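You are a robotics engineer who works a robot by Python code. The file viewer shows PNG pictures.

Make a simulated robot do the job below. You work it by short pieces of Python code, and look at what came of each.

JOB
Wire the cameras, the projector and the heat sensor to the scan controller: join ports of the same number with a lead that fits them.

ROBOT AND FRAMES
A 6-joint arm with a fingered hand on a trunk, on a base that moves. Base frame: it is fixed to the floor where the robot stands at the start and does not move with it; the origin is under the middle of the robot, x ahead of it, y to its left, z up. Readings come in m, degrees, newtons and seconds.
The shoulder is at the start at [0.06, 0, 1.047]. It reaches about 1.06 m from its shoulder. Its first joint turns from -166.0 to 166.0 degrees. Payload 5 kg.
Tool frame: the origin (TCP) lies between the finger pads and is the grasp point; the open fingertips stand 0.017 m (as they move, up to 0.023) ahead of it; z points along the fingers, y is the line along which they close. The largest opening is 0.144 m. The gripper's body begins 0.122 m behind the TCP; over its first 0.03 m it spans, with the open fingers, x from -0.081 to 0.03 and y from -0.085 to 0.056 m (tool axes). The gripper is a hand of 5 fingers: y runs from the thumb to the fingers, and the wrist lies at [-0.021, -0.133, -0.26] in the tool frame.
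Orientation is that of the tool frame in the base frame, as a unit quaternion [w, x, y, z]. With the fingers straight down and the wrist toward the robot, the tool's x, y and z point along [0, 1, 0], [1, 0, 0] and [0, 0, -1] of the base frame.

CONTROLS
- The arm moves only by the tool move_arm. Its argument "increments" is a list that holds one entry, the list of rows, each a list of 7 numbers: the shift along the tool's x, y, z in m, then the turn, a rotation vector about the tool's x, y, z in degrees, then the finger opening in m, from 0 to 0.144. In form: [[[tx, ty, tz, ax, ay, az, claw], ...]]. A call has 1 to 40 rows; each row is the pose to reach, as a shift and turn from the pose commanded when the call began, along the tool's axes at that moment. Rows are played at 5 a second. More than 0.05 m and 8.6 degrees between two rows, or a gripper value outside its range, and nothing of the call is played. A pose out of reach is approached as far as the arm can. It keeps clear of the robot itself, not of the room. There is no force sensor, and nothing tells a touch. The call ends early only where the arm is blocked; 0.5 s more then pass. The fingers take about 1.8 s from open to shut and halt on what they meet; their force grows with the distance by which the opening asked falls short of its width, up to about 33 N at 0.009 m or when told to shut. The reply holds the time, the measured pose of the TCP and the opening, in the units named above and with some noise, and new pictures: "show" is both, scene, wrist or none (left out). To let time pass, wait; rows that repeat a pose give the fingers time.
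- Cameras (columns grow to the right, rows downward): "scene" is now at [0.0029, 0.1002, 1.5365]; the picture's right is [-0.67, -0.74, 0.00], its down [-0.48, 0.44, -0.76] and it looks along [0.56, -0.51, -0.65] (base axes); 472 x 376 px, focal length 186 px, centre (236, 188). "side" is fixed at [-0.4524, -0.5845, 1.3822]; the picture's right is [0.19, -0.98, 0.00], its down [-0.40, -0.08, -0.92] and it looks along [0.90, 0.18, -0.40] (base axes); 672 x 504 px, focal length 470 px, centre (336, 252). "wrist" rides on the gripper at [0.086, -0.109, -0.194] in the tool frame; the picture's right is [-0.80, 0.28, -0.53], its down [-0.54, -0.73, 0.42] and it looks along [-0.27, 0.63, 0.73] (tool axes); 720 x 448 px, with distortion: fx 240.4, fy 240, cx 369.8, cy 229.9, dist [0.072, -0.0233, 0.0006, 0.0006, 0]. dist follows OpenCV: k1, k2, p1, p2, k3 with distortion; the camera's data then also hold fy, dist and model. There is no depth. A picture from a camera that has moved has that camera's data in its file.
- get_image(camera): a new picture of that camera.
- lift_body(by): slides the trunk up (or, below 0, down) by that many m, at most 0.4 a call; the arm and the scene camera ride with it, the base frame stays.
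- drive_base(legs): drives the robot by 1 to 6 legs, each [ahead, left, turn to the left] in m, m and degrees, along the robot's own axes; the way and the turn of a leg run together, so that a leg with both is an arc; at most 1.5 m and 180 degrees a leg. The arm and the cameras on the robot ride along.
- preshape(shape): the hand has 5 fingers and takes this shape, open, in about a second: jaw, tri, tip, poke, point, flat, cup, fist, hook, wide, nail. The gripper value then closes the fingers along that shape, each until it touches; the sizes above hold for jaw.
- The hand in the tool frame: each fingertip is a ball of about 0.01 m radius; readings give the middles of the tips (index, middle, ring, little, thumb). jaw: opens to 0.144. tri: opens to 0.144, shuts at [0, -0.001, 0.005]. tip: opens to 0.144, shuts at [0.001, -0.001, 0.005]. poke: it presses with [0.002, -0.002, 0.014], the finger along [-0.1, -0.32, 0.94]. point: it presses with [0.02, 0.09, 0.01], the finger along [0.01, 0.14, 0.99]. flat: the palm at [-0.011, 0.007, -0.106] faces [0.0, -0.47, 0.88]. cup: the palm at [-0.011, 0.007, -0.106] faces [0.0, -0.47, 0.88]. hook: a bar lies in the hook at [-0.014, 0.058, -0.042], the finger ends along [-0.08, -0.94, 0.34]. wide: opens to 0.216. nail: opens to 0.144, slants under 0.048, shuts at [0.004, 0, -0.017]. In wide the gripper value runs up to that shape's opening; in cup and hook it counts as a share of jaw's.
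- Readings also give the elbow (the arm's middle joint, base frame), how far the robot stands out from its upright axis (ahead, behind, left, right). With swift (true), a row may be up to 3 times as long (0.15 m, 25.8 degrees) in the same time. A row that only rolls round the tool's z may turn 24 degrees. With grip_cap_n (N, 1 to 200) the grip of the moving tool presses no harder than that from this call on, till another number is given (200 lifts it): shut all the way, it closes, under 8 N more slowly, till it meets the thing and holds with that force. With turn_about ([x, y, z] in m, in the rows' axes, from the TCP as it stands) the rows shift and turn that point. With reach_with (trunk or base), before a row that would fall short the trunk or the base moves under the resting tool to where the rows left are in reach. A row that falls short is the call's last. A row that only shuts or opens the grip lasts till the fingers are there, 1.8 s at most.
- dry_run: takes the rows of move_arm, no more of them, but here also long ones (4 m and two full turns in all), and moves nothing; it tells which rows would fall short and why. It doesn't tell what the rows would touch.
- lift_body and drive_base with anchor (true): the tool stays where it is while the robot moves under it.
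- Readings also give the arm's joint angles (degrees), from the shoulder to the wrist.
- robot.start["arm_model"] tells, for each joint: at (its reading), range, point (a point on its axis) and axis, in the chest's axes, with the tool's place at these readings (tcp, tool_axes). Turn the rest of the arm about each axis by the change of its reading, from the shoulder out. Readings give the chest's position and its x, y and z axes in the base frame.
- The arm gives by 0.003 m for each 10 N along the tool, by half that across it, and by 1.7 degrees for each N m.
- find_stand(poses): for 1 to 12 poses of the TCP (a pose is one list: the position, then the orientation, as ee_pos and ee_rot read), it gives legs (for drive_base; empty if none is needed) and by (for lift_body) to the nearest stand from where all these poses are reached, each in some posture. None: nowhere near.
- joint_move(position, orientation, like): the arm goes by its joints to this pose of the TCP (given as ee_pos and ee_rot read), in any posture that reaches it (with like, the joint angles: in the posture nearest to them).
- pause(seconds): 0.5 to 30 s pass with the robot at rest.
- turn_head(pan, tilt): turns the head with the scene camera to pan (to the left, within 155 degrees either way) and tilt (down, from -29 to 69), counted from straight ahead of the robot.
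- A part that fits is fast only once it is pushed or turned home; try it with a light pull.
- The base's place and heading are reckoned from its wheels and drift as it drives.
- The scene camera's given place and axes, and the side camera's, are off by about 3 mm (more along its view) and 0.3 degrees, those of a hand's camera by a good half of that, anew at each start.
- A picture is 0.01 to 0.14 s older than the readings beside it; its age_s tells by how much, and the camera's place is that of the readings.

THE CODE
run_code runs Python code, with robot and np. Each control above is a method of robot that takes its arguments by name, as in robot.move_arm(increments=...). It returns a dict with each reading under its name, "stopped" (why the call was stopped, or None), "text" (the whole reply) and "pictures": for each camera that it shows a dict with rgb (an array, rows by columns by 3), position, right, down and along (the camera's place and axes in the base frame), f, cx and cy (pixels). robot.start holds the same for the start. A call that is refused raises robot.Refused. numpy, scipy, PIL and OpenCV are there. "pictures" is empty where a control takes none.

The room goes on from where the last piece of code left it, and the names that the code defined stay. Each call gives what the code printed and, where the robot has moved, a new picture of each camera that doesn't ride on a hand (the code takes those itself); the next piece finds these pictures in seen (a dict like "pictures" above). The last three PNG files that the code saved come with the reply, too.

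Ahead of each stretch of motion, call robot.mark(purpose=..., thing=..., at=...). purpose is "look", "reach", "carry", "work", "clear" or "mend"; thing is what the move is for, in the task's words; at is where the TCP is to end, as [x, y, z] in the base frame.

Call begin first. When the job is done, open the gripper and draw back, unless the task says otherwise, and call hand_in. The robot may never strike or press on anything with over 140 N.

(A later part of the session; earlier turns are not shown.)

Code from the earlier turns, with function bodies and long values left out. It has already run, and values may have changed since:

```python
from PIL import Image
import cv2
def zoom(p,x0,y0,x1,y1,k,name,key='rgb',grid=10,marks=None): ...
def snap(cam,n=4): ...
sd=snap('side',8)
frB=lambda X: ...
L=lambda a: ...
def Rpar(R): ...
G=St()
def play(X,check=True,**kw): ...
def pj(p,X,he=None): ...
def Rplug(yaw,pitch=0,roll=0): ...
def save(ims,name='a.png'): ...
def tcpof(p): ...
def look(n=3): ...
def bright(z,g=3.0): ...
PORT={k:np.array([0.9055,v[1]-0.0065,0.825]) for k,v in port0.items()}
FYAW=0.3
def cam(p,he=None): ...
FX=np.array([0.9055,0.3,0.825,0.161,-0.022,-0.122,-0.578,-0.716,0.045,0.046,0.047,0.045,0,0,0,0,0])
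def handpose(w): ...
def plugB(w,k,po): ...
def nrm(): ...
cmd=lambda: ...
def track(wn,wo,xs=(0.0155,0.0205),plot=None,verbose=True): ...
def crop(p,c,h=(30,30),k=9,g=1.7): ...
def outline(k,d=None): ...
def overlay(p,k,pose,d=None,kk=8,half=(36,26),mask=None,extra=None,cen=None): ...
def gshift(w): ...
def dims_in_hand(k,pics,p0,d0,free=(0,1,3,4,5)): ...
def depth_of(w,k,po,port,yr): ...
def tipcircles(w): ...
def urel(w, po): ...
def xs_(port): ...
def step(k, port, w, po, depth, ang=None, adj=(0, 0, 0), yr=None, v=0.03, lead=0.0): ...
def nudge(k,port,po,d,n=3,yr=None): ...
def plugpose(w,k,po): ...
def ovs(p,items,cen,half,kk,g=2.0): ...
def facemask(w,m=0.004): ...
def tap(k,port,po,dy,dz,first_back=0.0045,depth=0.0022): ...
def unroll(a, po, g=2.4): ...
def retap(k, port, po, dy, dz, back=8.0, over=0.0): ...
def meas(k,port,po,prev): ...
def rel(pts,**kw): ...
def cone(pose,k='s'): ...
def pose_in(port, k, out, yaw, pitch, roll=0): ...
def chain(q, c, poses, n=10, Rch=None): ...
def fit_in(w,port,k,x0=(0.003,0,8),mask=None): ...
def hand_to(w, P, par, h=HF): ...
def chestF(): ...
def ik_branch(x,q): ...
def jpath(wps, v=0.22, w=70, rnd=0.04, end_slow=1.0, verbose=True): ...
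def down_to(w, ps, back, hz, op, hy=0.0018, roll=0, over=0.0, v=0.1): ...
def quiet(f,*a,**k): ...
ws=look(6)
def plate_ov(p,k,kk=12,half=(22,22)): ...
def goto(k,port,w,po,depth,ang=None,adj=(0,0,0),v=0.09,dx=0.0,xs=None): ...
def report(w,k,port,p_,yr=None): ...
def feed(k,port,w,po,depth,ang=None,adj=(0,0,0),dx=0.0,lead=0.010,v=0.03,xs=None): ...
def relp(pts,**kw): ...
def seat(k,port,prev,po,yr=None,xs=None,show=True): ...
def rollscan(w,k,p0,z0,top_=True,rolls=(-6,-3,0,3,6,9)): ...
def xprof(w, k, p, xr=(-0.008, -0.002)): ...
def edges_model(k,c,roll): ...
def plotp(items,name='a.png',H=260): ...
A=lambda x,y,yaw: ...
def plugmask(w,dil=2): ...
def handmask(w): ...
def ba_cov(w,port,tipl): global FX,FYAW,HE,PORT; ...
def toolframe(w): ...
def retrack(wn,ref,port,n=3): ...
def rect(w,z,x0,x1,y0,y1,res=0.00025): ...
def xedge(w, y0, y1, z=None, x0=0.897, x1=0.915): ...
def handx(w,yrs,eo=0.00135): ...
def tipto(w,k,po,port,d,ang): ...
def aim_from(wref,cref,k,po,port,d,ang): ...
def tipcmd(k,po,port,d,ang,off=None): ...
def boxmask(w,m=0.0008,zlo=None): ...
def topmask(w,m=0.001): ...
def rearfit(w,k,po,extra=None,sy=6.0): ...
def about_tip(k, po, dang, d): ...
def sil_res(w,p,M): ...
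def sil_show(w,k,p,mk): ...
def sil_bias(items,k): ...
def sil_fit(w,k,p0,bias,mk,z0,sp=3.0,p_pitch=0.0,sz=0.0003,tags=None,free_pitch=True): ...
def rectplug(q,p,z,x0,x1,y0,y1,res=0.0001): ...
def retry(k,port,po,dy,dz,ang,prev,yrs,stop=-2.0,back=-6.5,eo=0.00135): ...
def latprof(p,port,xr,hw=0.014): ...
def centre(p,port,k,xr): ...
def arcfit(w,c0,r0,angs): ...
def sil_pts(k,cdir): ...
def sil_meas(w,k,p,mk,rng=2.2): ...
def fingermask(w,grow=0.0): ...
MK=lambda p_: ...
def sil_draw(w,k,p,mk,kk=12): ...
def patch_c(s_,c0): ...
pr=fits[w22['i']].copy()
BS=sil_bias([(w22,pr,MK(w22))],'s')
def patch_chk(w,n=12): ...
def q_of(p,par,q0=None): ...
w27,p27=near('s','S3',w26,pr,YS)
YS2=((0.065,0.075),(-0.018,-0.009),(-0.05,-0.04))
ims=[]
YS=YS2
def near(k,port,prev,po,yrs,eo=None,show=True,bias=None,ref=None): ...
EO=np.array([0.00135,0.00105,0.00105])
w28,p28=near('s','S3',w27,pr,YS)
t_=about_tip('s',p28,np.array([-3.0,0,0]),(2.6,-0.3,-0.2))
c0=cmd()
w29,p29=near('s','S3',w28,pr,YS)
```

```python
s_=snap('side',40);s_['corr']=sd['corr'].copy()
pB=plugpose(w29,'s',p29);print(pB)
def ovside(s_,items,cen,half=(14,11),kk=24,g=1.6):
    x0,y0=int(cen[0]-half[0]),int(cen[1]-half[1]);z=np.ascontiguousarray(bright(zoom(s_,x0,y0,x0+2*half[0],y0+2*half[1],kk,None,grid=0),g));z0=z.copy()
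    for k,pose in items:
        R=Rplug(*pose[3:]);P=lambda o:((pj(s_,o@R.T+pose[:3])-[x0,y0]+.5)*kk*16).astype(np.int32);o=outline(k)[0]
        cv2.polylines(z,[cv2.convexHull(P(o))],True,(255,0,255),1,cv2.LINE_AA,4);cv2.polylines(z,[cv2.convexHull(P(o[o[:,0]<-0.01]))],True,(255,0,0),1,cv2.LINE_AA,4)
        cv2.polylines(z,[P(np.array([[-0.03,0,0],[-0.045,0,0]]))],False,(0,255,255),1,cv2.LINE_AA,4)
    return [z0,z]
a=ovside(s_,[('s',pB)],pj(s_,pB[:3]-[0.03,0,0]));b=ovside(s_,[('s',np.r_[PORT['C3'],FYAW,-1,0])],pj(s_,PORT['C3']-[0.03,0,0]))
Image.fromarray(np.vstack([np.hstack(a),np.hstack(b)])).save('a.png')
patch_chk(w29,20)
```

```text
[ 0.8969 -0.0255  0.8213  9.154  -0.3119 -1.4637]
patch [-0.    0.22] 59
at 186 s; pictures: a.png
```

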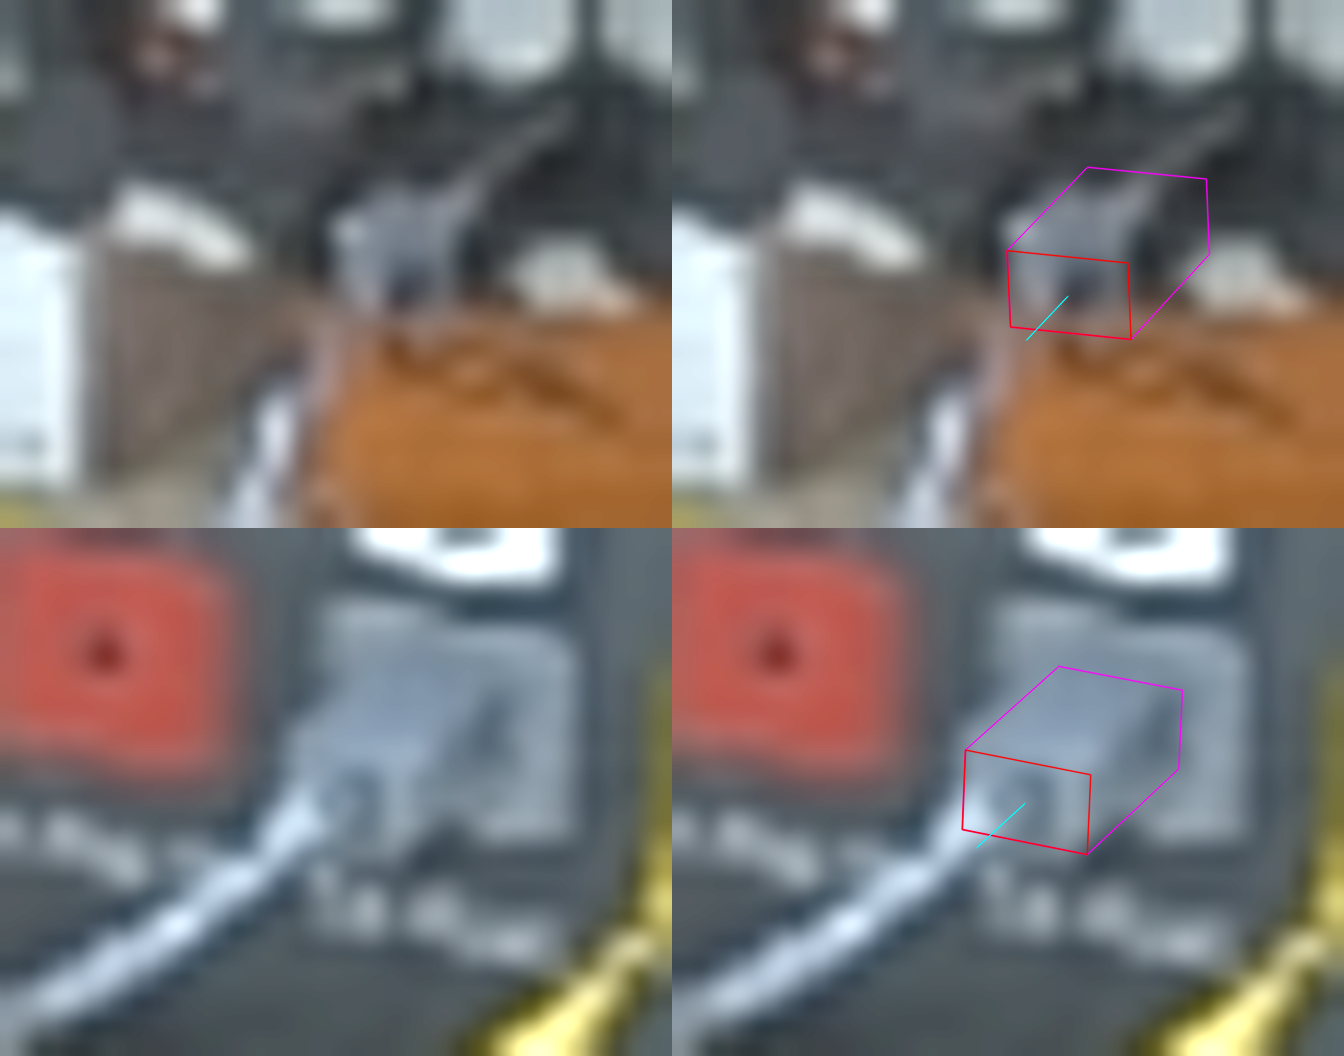

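```python
names=[(n,v['rgb'].shape) for n,v in globals().items() if isinstance(v,dict) and 'rgb' in v and v['rgb'].shape[0]==504]
print(names)
c=pj(s_,pB[:3]-Rplug(*pB[3:])[:,0]*0.0296);print(c)
x0,y0=int(c[0])-6,int(c[1])-5
im=s_['rgb'][y0:y0+11,x0:x0+13].astype(int)
print('x from',x0,'y from',y0)
for ch in range(3): print(im[...,ch])
R=Rplug(*pB[3:]);print(pj(s_,np.array([[-0.0296,a*0.0082,b*0.0052] for a in (1,-1) for b in (1,-1)])@R.T+pB[:3]))
one=robot.get_image(camera='side')['pictures']['side']
Image.fromarray(np.hstack([cv2.resize(bright(p['rgb'][y0-8:y0+19,x0-8:x0+21],1.6),None,fx=22,fy=22,interpolation=cv2.INTER_NEAREST) for p in (s_,one)])).save('a.png')
```

```text
[('sd', (504, 672, 3)), ('sd1', (504, 672, 3)), ('sd3', (504, 672, 3)), ('sd9', (504, 672, 3)), ('sdx', (504, 672, 3)), ('sd15', (504, 672, 3)), ('ref', (504, 672, 3)), ('s_', (504, 672, 3)), ('sa', (504, 672, 3)), ('sb', (504, 672, 3)), ('sb2', (504, 672, 3)), ('sb3', (504, 672, 3)), ('sb4', (504, 672, 3)), ('sb5', (504, 672, 3)), ('sb6', (504, 672, 3)), ('sb7', (504, 672, 3)), ('sb8', (504, 672, 3)), ('sb9', (504, 672, 3))]
[313.0231 244.7757]
x from 307 y from 239
[[ 35  35  35  32  30  26  26  26  26  30  40  40  20]
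 [ 35  34  34  28  22  30  37  27  32  52  38  23  17]
 [ 37  41  36  21  30  52  64  57  68  63  29  22  21]
 [ 41  36  28  30  82  70  63  62  65  36  26  27  31]
 [ 68  35  27  22  63  66  55  56  54  20  24  38  70]
 [ 53  43  37  30  65  71  41  37  48  25  32  67 100]
 [ 51  52  58  56  65  79  36  44  57  43  44  50  93]
 [ 54  57  65  77  74  72  64  74  75  77  72  73  70]
 [ 55  50  54  82  81  81  59  75  71  71  78  81  79]
 [ 47  42  53  88  87  90  76  72  77  92  83  70  68]
 [ 41  71  75  92  93  97  95  96  90  83  79  84  69]]
[[ 38  38  37  34  31  28  28  28  29  32  43  42  23]
 [ 38  37  36  31  24  33  40  30  35  54  40  24  18]
 [ 41  45  39  24  34  56  68  61  71  66  31  24  23]
 [ 46  39  31  34  88  76  69  67  70  40  29  30  34]
 [ 71  36  29  25  69  73  62  62  59  24  26  41  74]
 [ 52  41  35  29  68  75  46  41  51  26  32  68 103]
 [ 46  46  50  49  61  75  33  42  53  34  35  43  88]
 [ 47  48  54  65  61  58  49  60  59  56  51  53  52]
 [ 49  43  45  69  61  56  34  51  46  43  49  53  52]
 [ 43  41  49  74  61  57  43  40  45  59  51  40  39]
 [ 42  75  72  74  60  58  56  58  53  47  44  51  38]]
[[ 41  41  40  36  33  29  30  30  31  35  44  43  24]
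 [ 41  40  39  33  27  36  43  34  38  57  42  26  20]
 [ 42  46  40  27  38  62  74  67  77  70  33  26  25]
 [ 46  40  32  37  93  84  77  74  76  44  31  32  36]
 [ 70  36  29  28  75  81  70  70  64  27  28  42  75]
 [ 49  39  33  30  72  82  53  47  55  27  32  68 102]
 [ 43  42  45  46  62  78  36  44  53  31  30  37  82]
 [ 43  43  48  61  57  53  44  55  52  45  37  40  39]
 [ 46  40  44  67  54  43  19  37  30  24  29  35  33]
 [ 42  43  52  73  49  37  21  19  22  36  28  19  19]
 [ 43  81  77  70  42  31  28  31  26  20  18  27  16]]
[[310.4251 242.9365]
 [310.5716 246.0935]
 [315.4896 243.4498]
 [315.6222 246.6158]]
at 186 s; pictures: a.png
```

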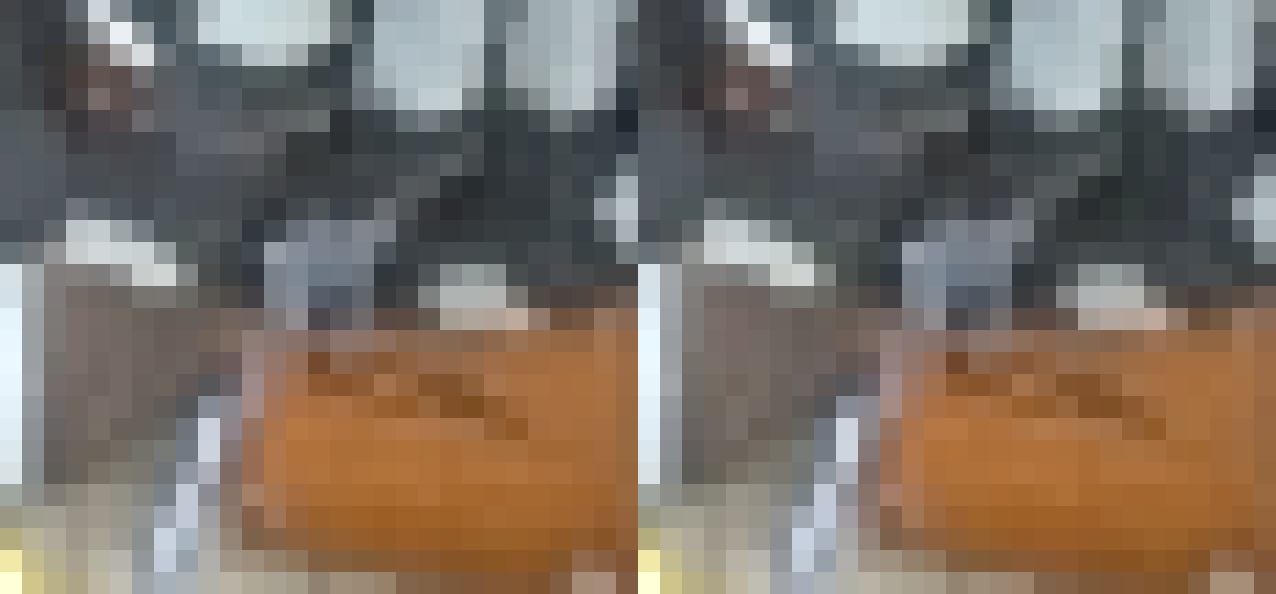

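```python
robot.mark(purpose='mend',thing='grey lead into port 3 of the heat sensor',at=L(frB(G.cp+[-0.002,0,-0.002])))
relp([(-1.2,0.1,0),(-1.8,0.3,-0.3),(-1.8,0.3,-1.0)])
w30,p30=near('s','S3',w29,pr,YS)
```

```text
dev [ 1.7  0.2 -0.3] thumb 0.0029 idx 0.0036 open 0.0109 hand-cmd [ 1.44 -2.31 -0.88] edges [ 0.    0.04 -0.13]
plug change [-0.74  0.91  2.39] >> tip [-0.82 -0.37 -0.88] [ 6.8 -0.1 -1.7] if unmoved [ 0.05 -1.55 -0.84]
at 187 s; pictures: scene, side, a.png
```

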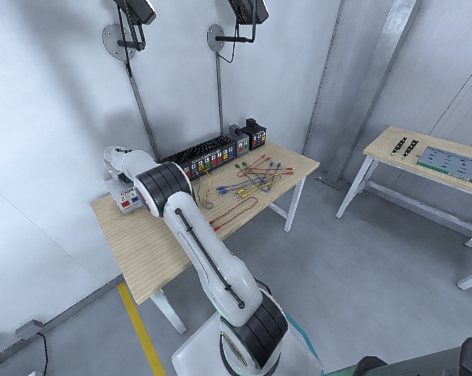

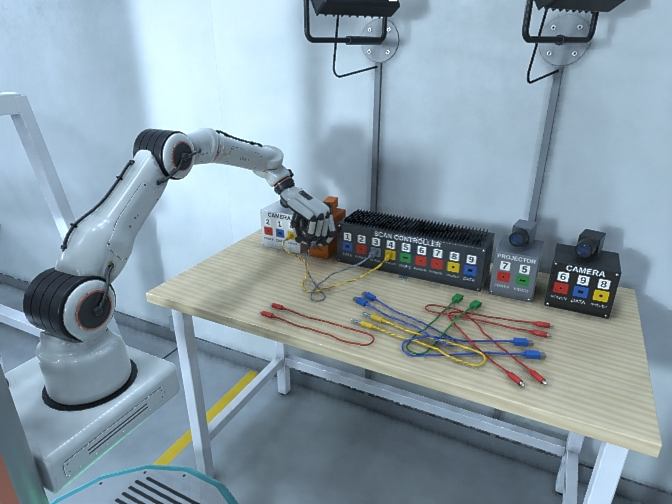

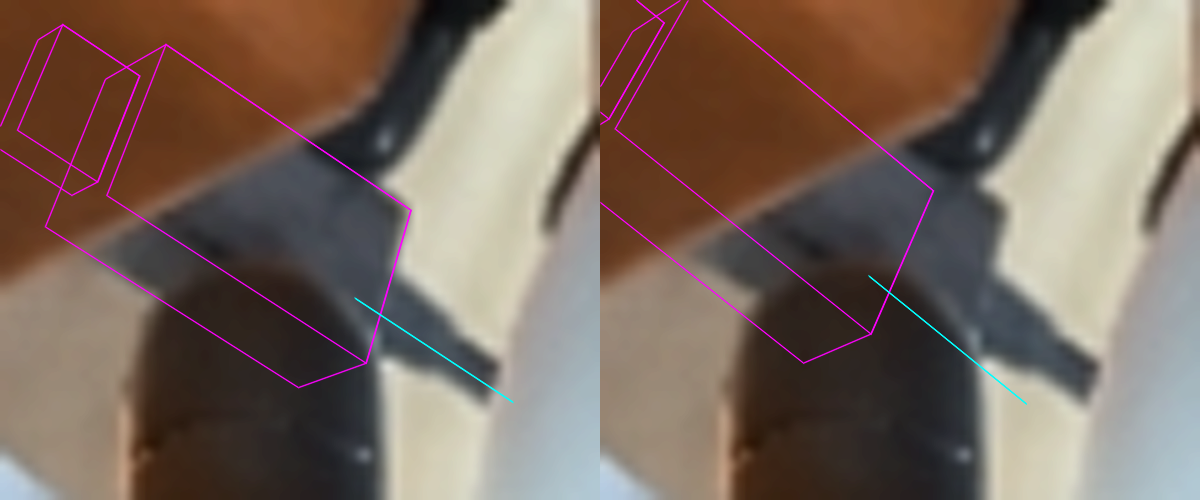

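```python
def glide(k,port,prev,po,yrs,steps,d0,drop=0.45,show=True):
    for st in steps:
        relp([np.array(st)*0.5,st]);prev,pf=near(k,port,prev,po,yrs,show=show);t=(plugB(prev,k,pf)[0]-PORT[port])*1000
        if t[0]>d0+drop or abs(pf[0]-po[0])<0.0002: print('dropped or free');break
    return prev,pf
w31,p31=glide('s','S3',w30,pr,YS,[(0,0.2,-0.8),(0,0,-0.8)],-0.85)
```

```text
dev [2.5 0.6 0.3] thumb 0.0029 idx 0.0036 open 0.011 hand-cmd [ 1.24 -1.35 -0.56] edges [-0.14  0.05  0.  ]
plug change [-0.71  0.7   1.99] >> tip [-0.92  0.49 -1.46] [ 6.4 -0.3 -1.6] if unmoved [-0.11 -0.42 -1.44]
dev [2.5 0.6 1.2] thumb 0.0029 idx 0.0036 open 0.011 hand-cmd [ 1.19 -1.31  0.16] edges [-0.15  0.07  0.  ]
plug change [-0.73  0.71  2.03] >> tip [-0.99  0.56 -1.54] [ 6.5 -0.3 -1.6] if unmoved [-0.16 -0.37 -1.51]
at 188 s; pictures: scene, side, a.png
```

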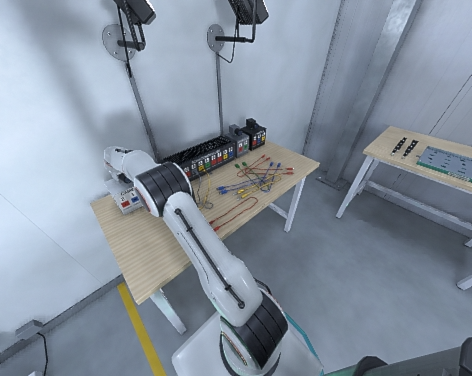

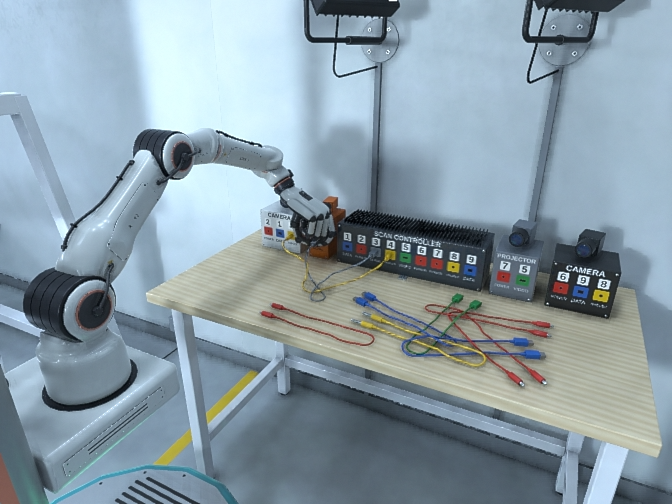

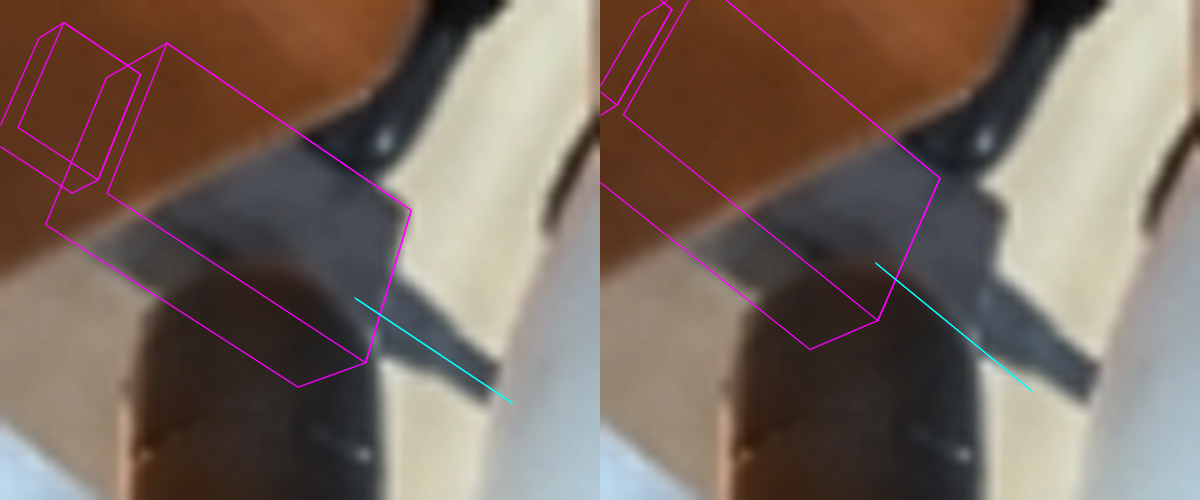

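```python
w32,p32=glide('s','S3',w31,pr,YS,[(0.1,-0.2,-0.8),(0.1,-0.3,-0.7),(0,-0.3,-0.7)],-0.9)
```

```text
dev [0.3 0.7 0.7] thumb 0.0029 idx 0.0036 open 0.011 hand-cmd [ 1.02 -1.79 -0.14] edges [ 0.08 -0.03  0.  ]
plug change [-0.6   0.82  2.23] >> tip [-0.94  0.02 -2.66] [ 6.6 -0.3 -1.7] if unmoved [-0.21 -1.06 -2.63]
dev [ 1.2  0.3 -0.9] thumb 0.0029 idx 0.0036 open 0.011 hand-cmd [ 0.61 -1.52 -1.11] edges [-0.02  0.03  0.  ]
plug change [-0.36  0.11  0.1 ] >> tip [-0.93 -0.95 -4.25] [ 4.6 -0.2 -1.8] if unmoved [-0.55 -1.04 -4.24]
dev [ 0.3  0.1 -1.3] thumb 0.0029 idx 0.0036 open 0.011 hand-cmd [ 0.47 -1.38 -0.77] edges [ 0.    0.   -0.13]
plug change [-0.26  0.04 -0.31] >> tip [-0.91 -1.31 -4.66] [ 4.1 -0.3 -1.8] if unmoved [-0.65 -1.27 -4.66]
at 190 s; pictures: scene, side, a.png
```

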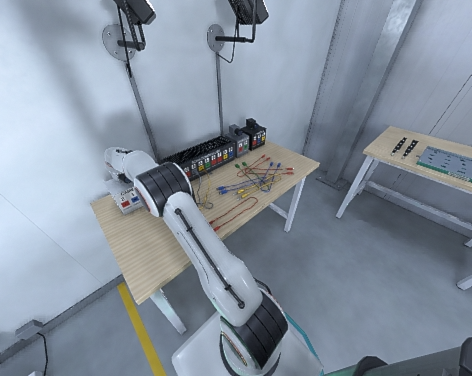

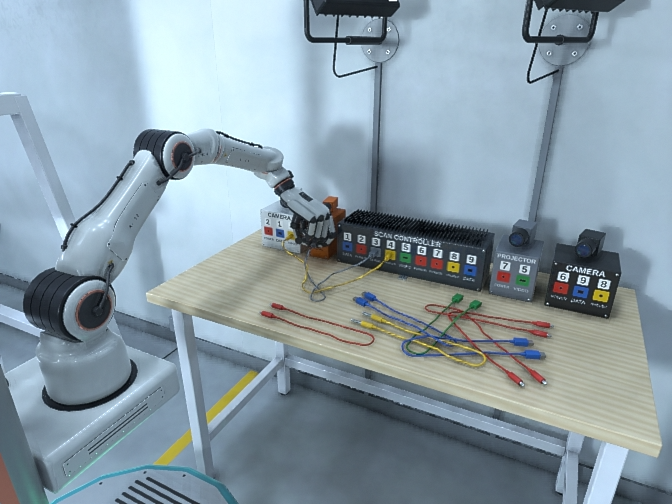

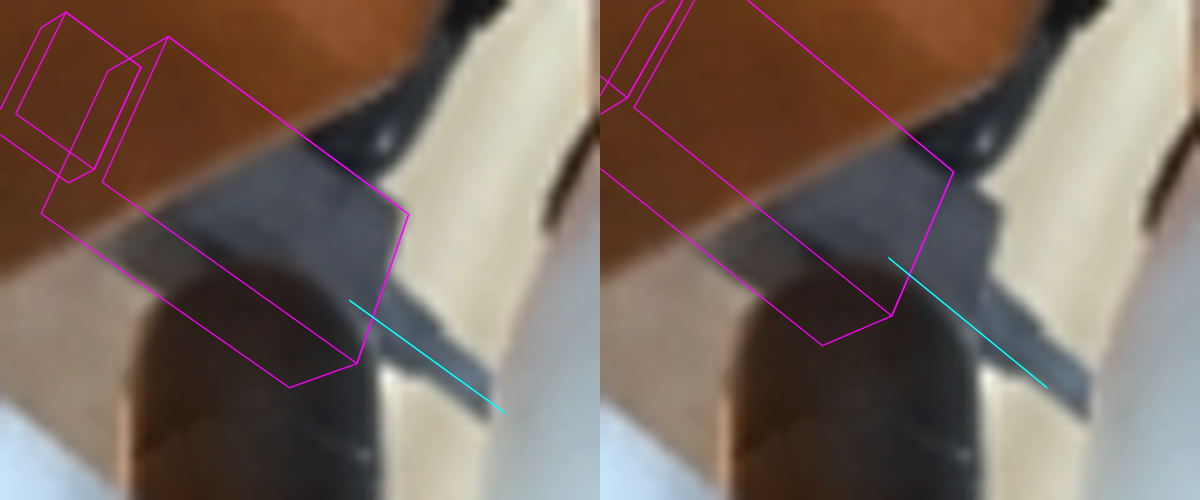

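```python
robot.mark(purpose='work',thing='grey lead into port 3 of the heat sensor',at=L(frB(G.cp+0.003*nrm())))
relp([(1.0,-0.1,0.1),(2.0,-0.3,0.2),(2.8,-0.4,0.3)])
w33,p33=near('s','S3',w32,pr,YS)
```

```text
dev [-0.5 -0.9 -2.2] thumb 0.0018 idx 0.0036 open 0.011 hand-cmd [-0.85 -1.78 -1.19] edges [ 0.    0.02 -0.12]
plug change [-1.2   0.42  0.76] >> tip [-0.45 -1.68 -4.74] [ 5.1 -0.2 -1.8] if unmoved [ 0.8  -2.08 -4.73]
at 191 s; pictures: scene, side, a.png
```

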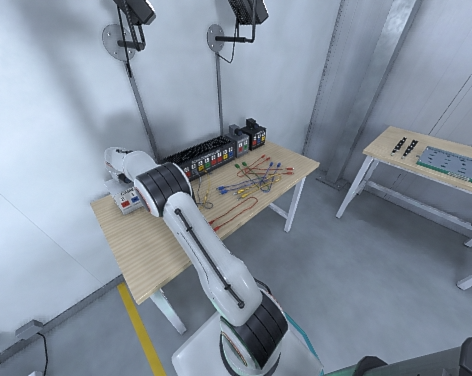

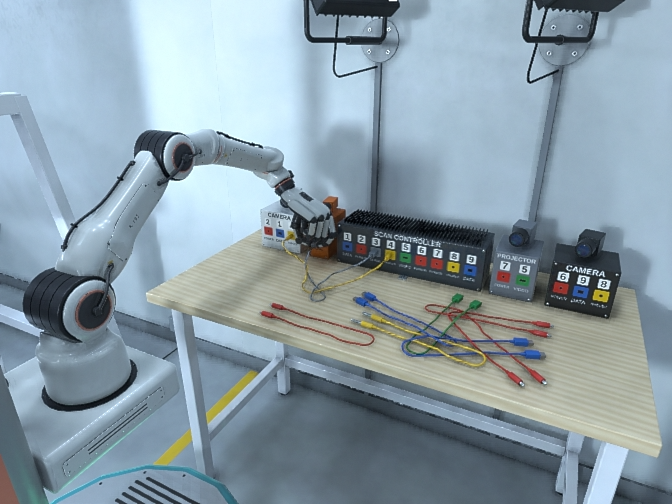

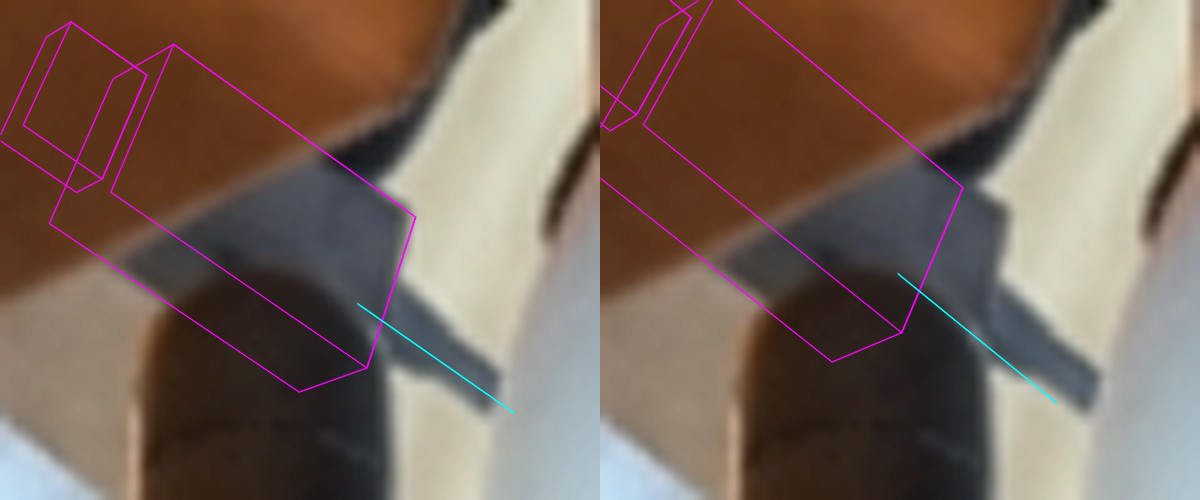

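```python
robot.mark(purpose='mend',thing='grey lead into port 3 of the heat sensor',at=L(frB(G.cp+[-0.001,-0.002,0])))
relp([(-0.9,0,0.1),(-1.3,-0.7,0.2),(-1.3,-1.6,0.2)])
w34,p34=near('s','S3',w33,pr,YS)
```

```text
dev [ 0.3  1.  -1.4] thumb 0.0018 idx 0.0036 open 0.011 hand-cmd [ 0.5  -1.15 -0.92] edges [ 0.06  0.   -0.07]
plug change [-0.87  0.92  1.65] >> tip [-0.14 -1.98 -4.25] [ 6.  -0.1 -1.7] if unmoved [ 0.85 -3.04 -4.21]
at 192 s; pictures: scene, side, a.png
```

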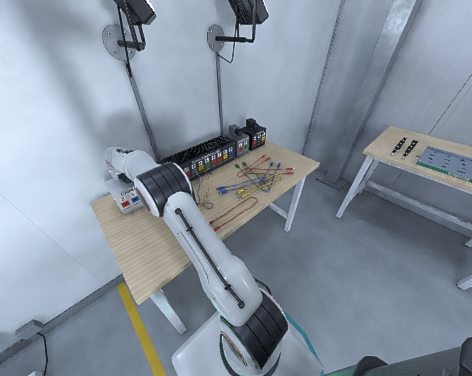

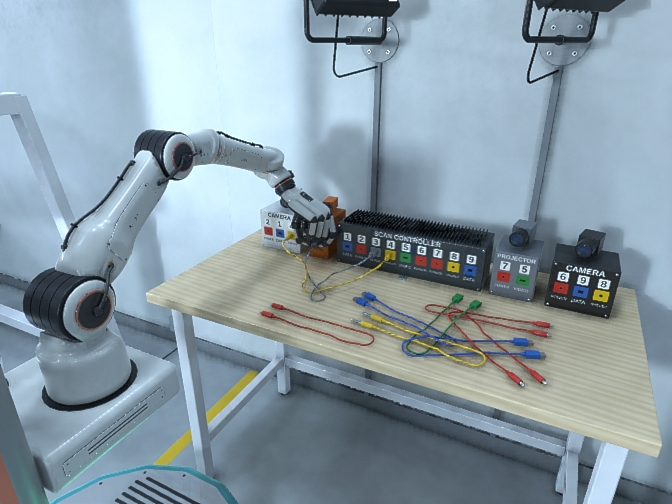

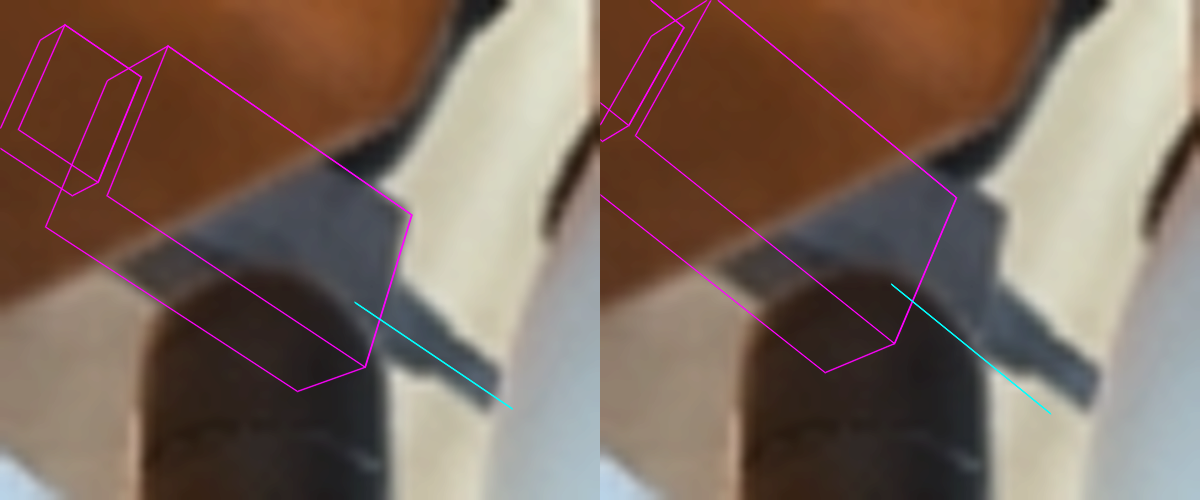

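```python
robot.mark(purpose='work',thing='grey lead into port 3 of the heat sensor',at=L(frB(G.cp+0.003*nrm())))
relp([(1.0,-0.1,0.1),(2.0,-0.2,0.3),(3.0,-0.2,0.5)])
w35,p35=near('s','S3',w34,pr,YS)
```

```text
dev [-2.1 -1.3 -0.6] thumb 0.0014 idx 0.0036 open 0.011 hand-cmd [-1.37 -2.22 -0.91] edges [ 0.1   0.   -0.04]
plug change [-1.83  2.4   5.4 ] >> tip [-0.2  -1.33 -3.82] [ 9.7 -0.3 -1.5] if unmoved [ 2.   -4.33 -3.73]
at 192 s; pictures: scene, side, a.png
```

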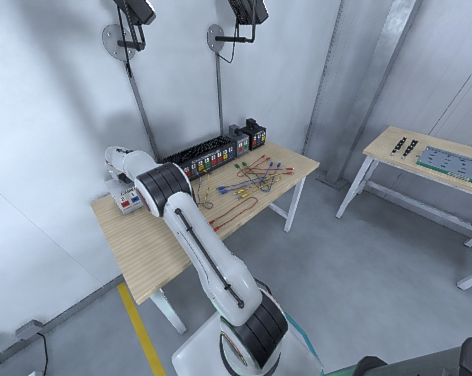

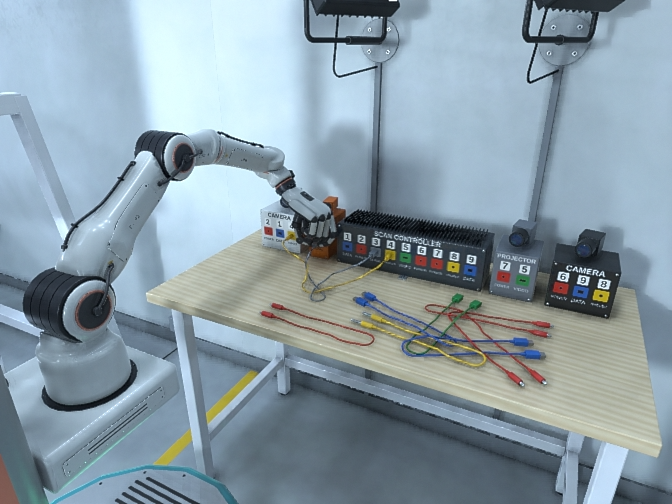

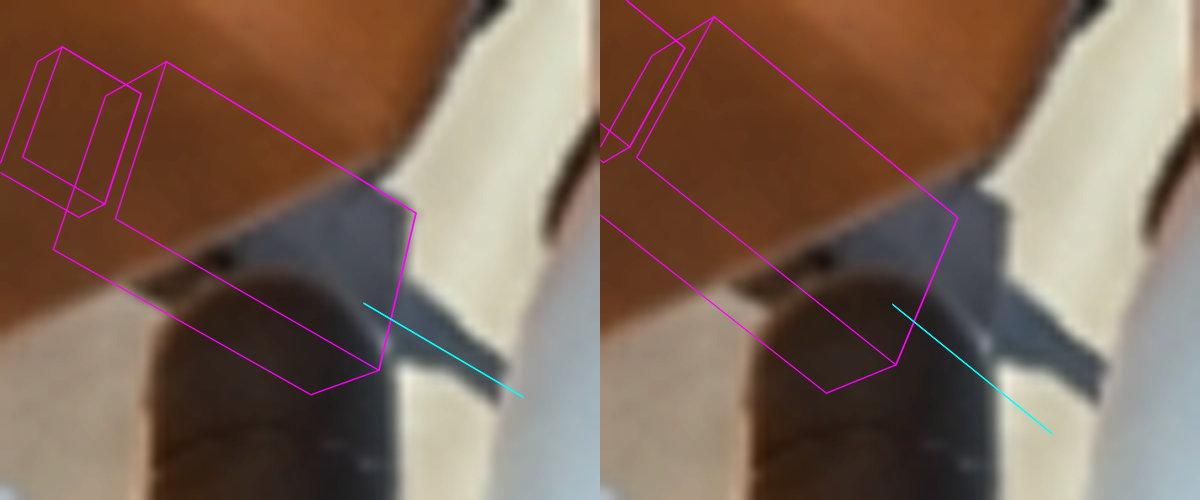

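```python
for w in G.pics[33:89]:
    p_,R_=tcpof(w);print(w['i'],(p_*1000).round(1),Rpar(R_).round(1),'thumb',w['tips'][1],'idx',w['tips'][0],'corr' in w)
ims=[]
for i in range(39,75):
    im=crop(G.pics[i],(366,275),(32,26),4,2.0).copy();cv2.putText(im,str(i),(5,20),0,0.7,(255,255,0),2);ims.append(im)
Image.fromarray(np.vstack([np.hstack(ims[i:i+6]) for i in range(0,36,6)])).save('a.png')
```

```text
33 [689.8 118.  796.1] [94.3 -0.4 -0.2] thumb [ 0.004  -0.0249 -0.018 ] idx [ 0.0041  0.0238 -0.0161] False
34 [670.9 111.  757.5] [81.   0.3 -0.6] thumb [ 0.004  -0.0249 -0.018 ] idx [ 0.0029  0.0248 -0.0156] False
35 [669.2 110.  754.5] [81.1  0.1  0. ] thumb [ 0.0032 -0.0191 -0.0185] idx [ 0.0043  0.015  -0.0169] False
36 [669.2 110.  754.6] [81.   0.1 -0. ] thumb [ 0.0042 -0.0172 -0.0178] idx [ 0.0043  0.015  -0.0169] False
37 [663.1 110.8 754. ] [81.   0.2 -0.3] thumb [ 0.0034 -0.0176 -0.0173] idx [ 0.0049  0.015  -0.0159] False
38 [662.7 110.9 754.1] [81.   0.2 -0.3] thumb [ 0.0045 -0.0171 -0.0179] idx [ 0.0049  0.015  -0.0159] True
39 [ 766.4 -215.5  811.8] [-4.4 -0.  -0.2] thumb [ 0.0029 -0.0166 -0.0177] idx [ 0.0052  0.0135 -0.0164] True
40 [ 847.4 -216.1  811.4] [-6.3  1.1  0.2] thumb [ 0.0029 -0.0166 -0.0177] idx [ 0.0052  0.0135 -0.0164] True
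41 [ 878.4 -216.6  812. ] [-5.  -0.3 -0.7] thumb [ 0.0011 -0.0167 -0.0183] idx [ 0.0052  0.0135 -0.0164] True
42 [ 851.1 -216.   812.8] [-4.8 -0.2 -0.6] thumb [ 0.0044 -0.0183 -0.0175] idx [ 0.0052  0.0135 -0.0164] True
43 [ 858.3 -215.8  814.7] [ 3.9 -0.2 -0.9] thumb [ 0.0044 -0.0183 -0.0175] idx [ 0.0052  0.0135 -0.0164] True
44 [ 877.6 -215.5  811.6] [ 3.1 -0.2 -0.8] thumb [ 0.0032 -0.0172 -0.0181] idx [ 0.0052  0.0135 -0.0164] True
45 [ 856.2 -216.   809.9] [ 3.4 -0.2 -0.8] thumb [ 0.0036 -0.0184 -0.0187] idx [ 0.0052  0.0135 -0.0164] True
46 [ 874.4 -218.2  809.6] [ 3.7  0.3 -1. ] thumb [ 0.0036 -0.0184 -0.0187] idx [ 0.0052  0.0135 -0.0164] True
47 [ 877.  -216.8  809. ] [ 3.8 -0.  -0.9] thumb [ 0.0027 -0.018  -0.0173] idx [ 0.0052  0.0135 -0.0164] True
48 [ 876.8 -216.8  809.2] [ 3.9  0.  -0.9] thumb [ 0.0048 -0.018  -0.0174] idx [ 0.0052  0.0135 -0.0164] True
49 [ 877.2 -217.1  809. ] [ 3.9 -0.  -0.9] thumb [ 0.0035 -0.0186 -0.0187] idx [ 0.0052  0.0135 -0.0164] True
50 [ 877.2 -216.5  810.7] [ 3.9 -0.1 -0.8] thumb [ 0.0042 -0.0184 -0.0183] idx [ 0.0052  0.0135 -0.0164] True
51 [ 874.2 -216.4  811.8] [ 4.1 -0.1 -0.9] thumb [ 0.0042 -0.0184 -0.0183] idx [ 0.0052  0.0135 -0.0164] True
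52 [ 874.4 -216.6  809.3] [ 4.1  0.  -1. ] thumb [ 0.0042 -0.0184 -0.0183] idx [ 0.0052  0.0131 -0.0163] True
53 [ 875.4 -217.5  808.4] [ 4.   0.1 -1.1] thumb [ 0.0042 -0.0184 -0.0183] idx [ 0.0052  0.0131 -0.0163] True
54 [ 877.4 -219.   809.2] [ 3.8 -0.1 -1.2] thumb [ 0.0042 -0.0184 -0.0183] idx [ 0.0052  0.0131 -0.0163] True
55 [ 877.5 -219.1  810.3] [ 3.8  0.2 -1.3] thumb [ 0.0028 -0.018  -0.018 ] idx [ 0.0052  0.0131 -0.0163] True
56 [ 877.6 -218.4  808.1] [ 3.7  0.1 -1.4] thumb [ 0.002  -0.0171 -0.0176] idx [ 0.0052  0.0131 -0.0163] True
57 [ 871.5 -216.5  809.5] [ 4. -0. -1.] thumb [ 0.0035 -0.0173 -0.0181] idx [ 0.0048  0.0146 -0.0157] True
58 [ 857.6 -217.3  804.8] [ 4.  -0.  -0.9] thumb [ 0.0035 -0.0173 -0.0181] idx [ 0.0048  0.0146 -0.0157] True
59 [ 874.4 -217.8  809.9] [-0.2 -0.1 -0.6] thumb [ 0.0044 -0.0172 -0.0184] idx [ 0.0044  0.0141 -0.0148] True
60 [ 874.8 -216.9  808.1] [-0.1  0.2 -0.7] thumb [ 0.0044 -0.0172 -0.0184] idx [ 0.0054  0.0141 -0.0155] True
61 [ 874.8 -217.   807.8] [-0.1  0.1 -0.8] thumb [ 0.0044 -0.0172 -0.0184] idx [ 0.0048  0.0128 -0.0157] True
62 [ 873.8 -217.9  808.5] [-0.  -1.8 -1.8] thumb [ 0.0044 -0.0172 -0.0184] idx [ 0.0054  0.0143 -0.0163] True
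63 [ 878.1 -218.8  808.9] [-0.4 -1.7 -2. ] thumb [ 0.0044 -0.0172 -0.0184] idx [ 0.0053  0.0131 -0.0158] True
64 [ 880.3 -219.5  808.4] [-0.5 -1.6 -2.1] thumb [ 0.0037 -0.0167 -0.0173] idx [ 0.004   0.0145 -0.0161] True
65 [ 885.6 -220.6  811.6] [-0.5  0.8 -2.3] thumb [ 0.0001 -0.0175 -0.0177] idx [ 0.0079  0.0134 -0.0156] True
66 [ 889.6 -220.1  811.6] [ 0.5  0.3 -2.2] thumb [ 0.0001 -0.0175 -0.0177] idx [ 0.0036  0.0136 -0.0162] True
67 [ 887.3 -220.5  812.3] [ 0.6  0.  -1.9] thumb [ 0.0016 -0.0178 -0.0179] idx [ 0.0041  0.0146 -0.0147] True
68 [ 884.7 -216.9  811.3] [ 1.  -0.5 -1.7] thumb [ 0.003  -0.0199 -0.0175] idx [ 0.0039  0.0153 -0.0158] True
69 [ 877.9 -218.7  810.9] [ 0.9 -0.5 -1.5] thumb [ 0.003  -0.0183 -0.0176] idx [ 0.0041  0.0149 -0.0162] True
70 [ 878.5 -218.6  811.3] [ 0.7 -0.5 -1.4] thumb [ 0.002  -0.0186 -0.0178] idx [ 0.0052  0.0145 -0.0153] True
71 [ 881.9 -220.3  811.9] [ 0.5 -0.4 -1.3] thumb [-0.0002 -0.0171 -0.0172] idx [ 0.0039  0.0136 -0.0153] True
72 [ 881.4 -221.4  811.7] [-1.8  1.2 -1.3] thumb [ 0.003  -0.0162 -0.0181] idx [ 0.0121  0.0128 -0.0153] True
73 [ 884.  -218.2  813.2] [-0.4  0.2 -1.3] thumb [ 0.0026 -0.0156 -0.0183] idx [ 0.0084  0.0143 -0.0152] True
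74 [ 880.  -216.7  814.8] [ 0.8 -0.4 -1.4] thumb [ 0.0018 -0.0177 -0.018 ] idx [ 0.004   0.0145 -0.0154] True
75 [ 796.6 -185.2  847.9] [12.1  0.2 -0.1] thumb [ 0.0038 -0.0237 -0.0185] idx [ 0.0044  0.0249 -0.0153] False
76 [ 796.6 -185.2  847.9] [12.1  0.2 -0.1] thumb [ 0.0038 -0.0237 -0.0185] idx [ 0.0044  0.0249 -0.0153] True
77 [ 860.8 -218.9  799.4] [ 0.1  0.  -8.9] thumb [ 0.0035 -0.019  -0.0173] idx [ 0.0037  0.0177 -0.0158] True
78 [ 860.2 -221.7  803.9] [ 0.3 -0.2 -8.7] thumb [ 0.0035 -0.0136 -0.0182] idx [ 0.0052  0.0101 -0.0161] True
79 [ 863.2 -221.3  802.6] [ 0.1 -0.1 -8.6] thumb [ 0.0021 -0.0118 -0.0185] idx [ 0.0049  0.0101 -0.0154] True
80 [ 865.6 -219.4  801. ] [-0.1 -0.  -8.6] thumb [ 0.0017 -0.0114 -0.0179] idx [ 0.0049  0.0101 -0.0154] True
81 [ 865.2 -220.3  802.8] [-0.3  0.  -8.6] thumb [ 0.0017 -0.0114 -0.0179] idx [ 0.0049  0.0101 -0.0154] True
82 [ 862.  -219.2  804.4] [ 0.4 -0.1 -8.8] thumb [ 0.0043 -0.0132 -0.0182] idx [ 0.0049  0.0101 -0.0154] True
83 [ 796.6 -179.4  850.4] [14.  -0.1 -0. ] thumb [ 0.0031 -0.0241 -0.0181] idx [ 0.0034  0.0228 -0.0159] False
84 [ 796.6 -179.4  850.4] [14.  -0.1 -0. ] thumb [ 0.0031 -0.0241 -0.0181] idx [ 0.0034  0.0228 -0.0159] True
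85 [719.4  23.8 806.1] [90.   0.1 -0.2] thumb [ 0.0031 -0.0241 -0.0181] idx [ 0.0034  0.0228 -0.0159] True
86 [717.   19.6 754.4] [95.1 -0.1 -0.1] thumb [ 0.0029 -0.0228 -0.018 ] idx [ 0.0031  0.0225 -0.0164] False
87 [717.   19.8 753.9] [95.  -0.  -0.1] thumb [ 0.0034 -0.0178 -0.0177] idx [ 0.0037  0.0154 -0.0174] True
88 [765.2 -26.1 809.6] [ 0.1 -0.1 -0.1] thumb [ 0.0032 -0.0164 -0.0187] idx [ 0.0031  0.0151 -0.0157] True
at 192 s; pictures: a.png
```

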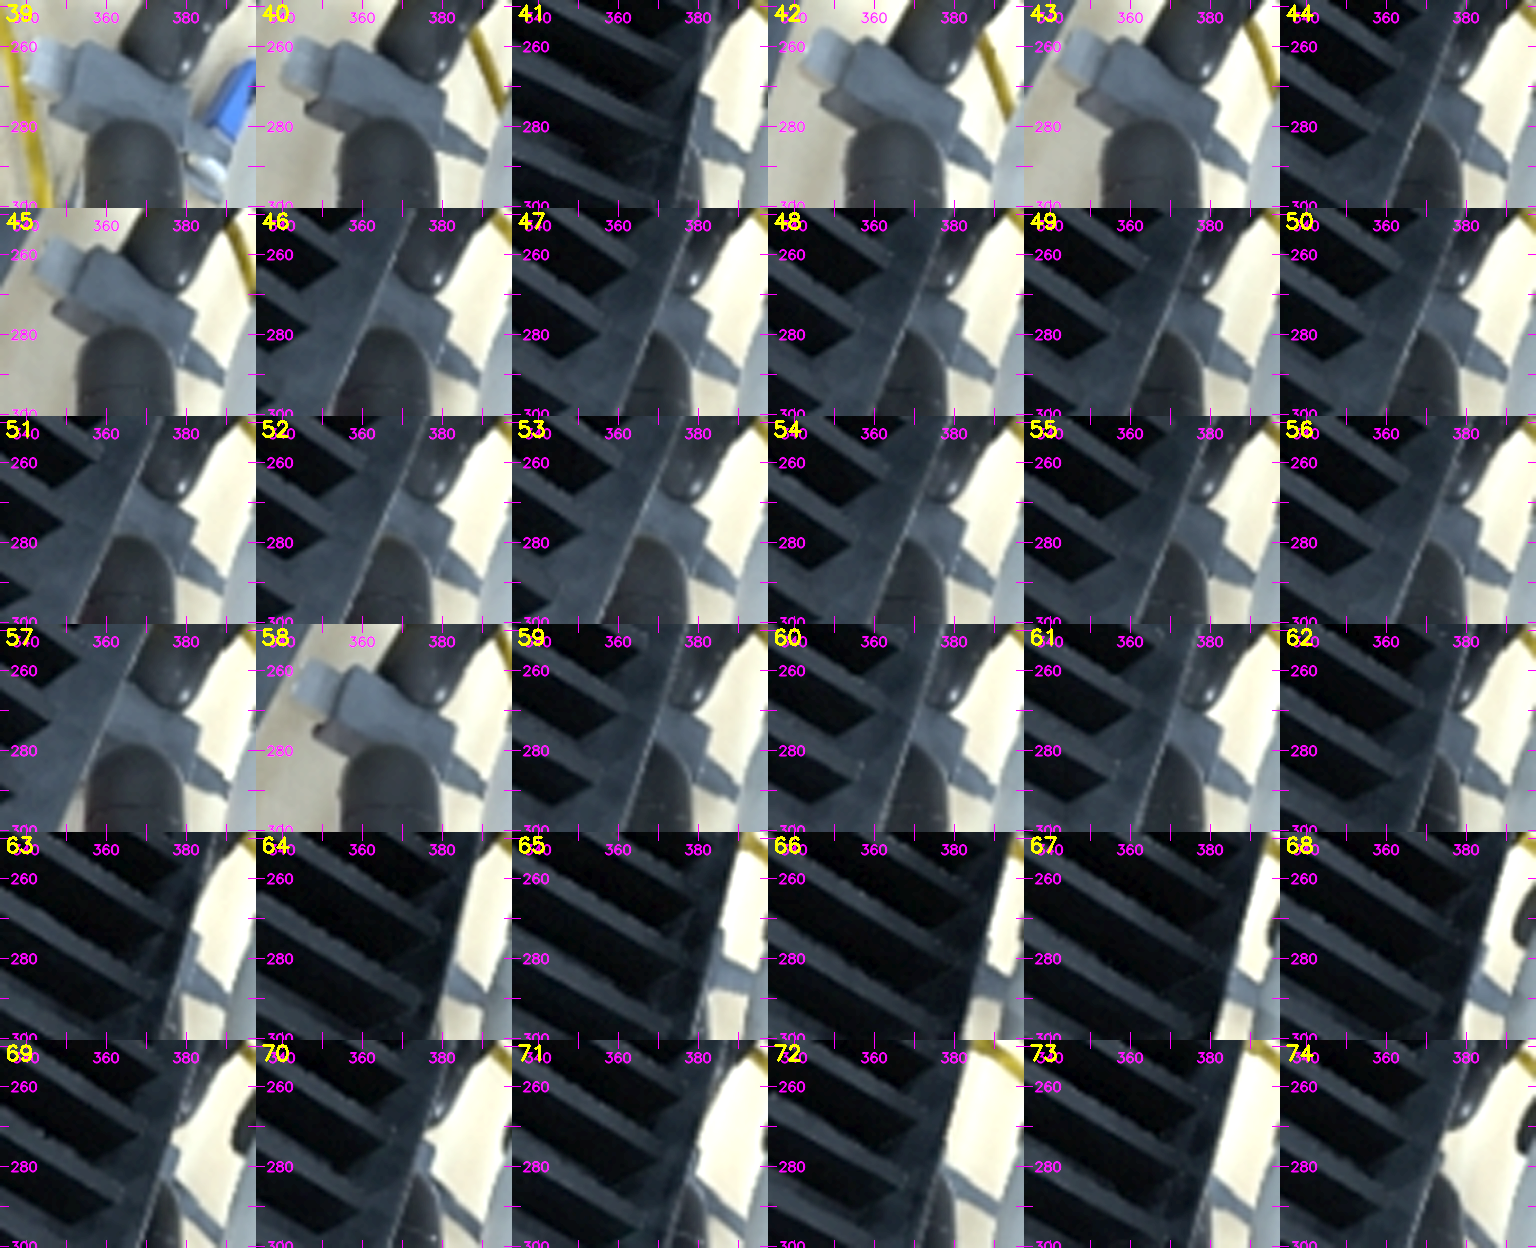

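```python
def enh(w,c=(360,270),h=(26,20),k=10,lo=None,hi=None):
    z=zoom(w,c[0]-h[0],c[1]-h[1],c[0]+h[0],c[1]+h[1],k,None,grid=0).astype(float)@[.299,.587,.114]
    lo=np.percentile(z,12) if lo is None else lo;hi=np.percentile(z,70) if hi is None else hi
    z=np.clip((z-lo)/(hi-lo),0,1)*255;z=np.repeat(z[...,None],3,2).astype(np.uint8);cv2.putText(z,str(w['i']),(5,20),0,0.7,(255,0,0),2);return z
ims=[enh(G.pics[i]) for i in (86,87,88,92,102,111,38,39,58)]
Image.fromarray(np.vstack([np.hstack(ims[i:i+3]) for i in (0,3,6)])).save('a.png')
```

```text
at 192 s; pictures: a.png
```

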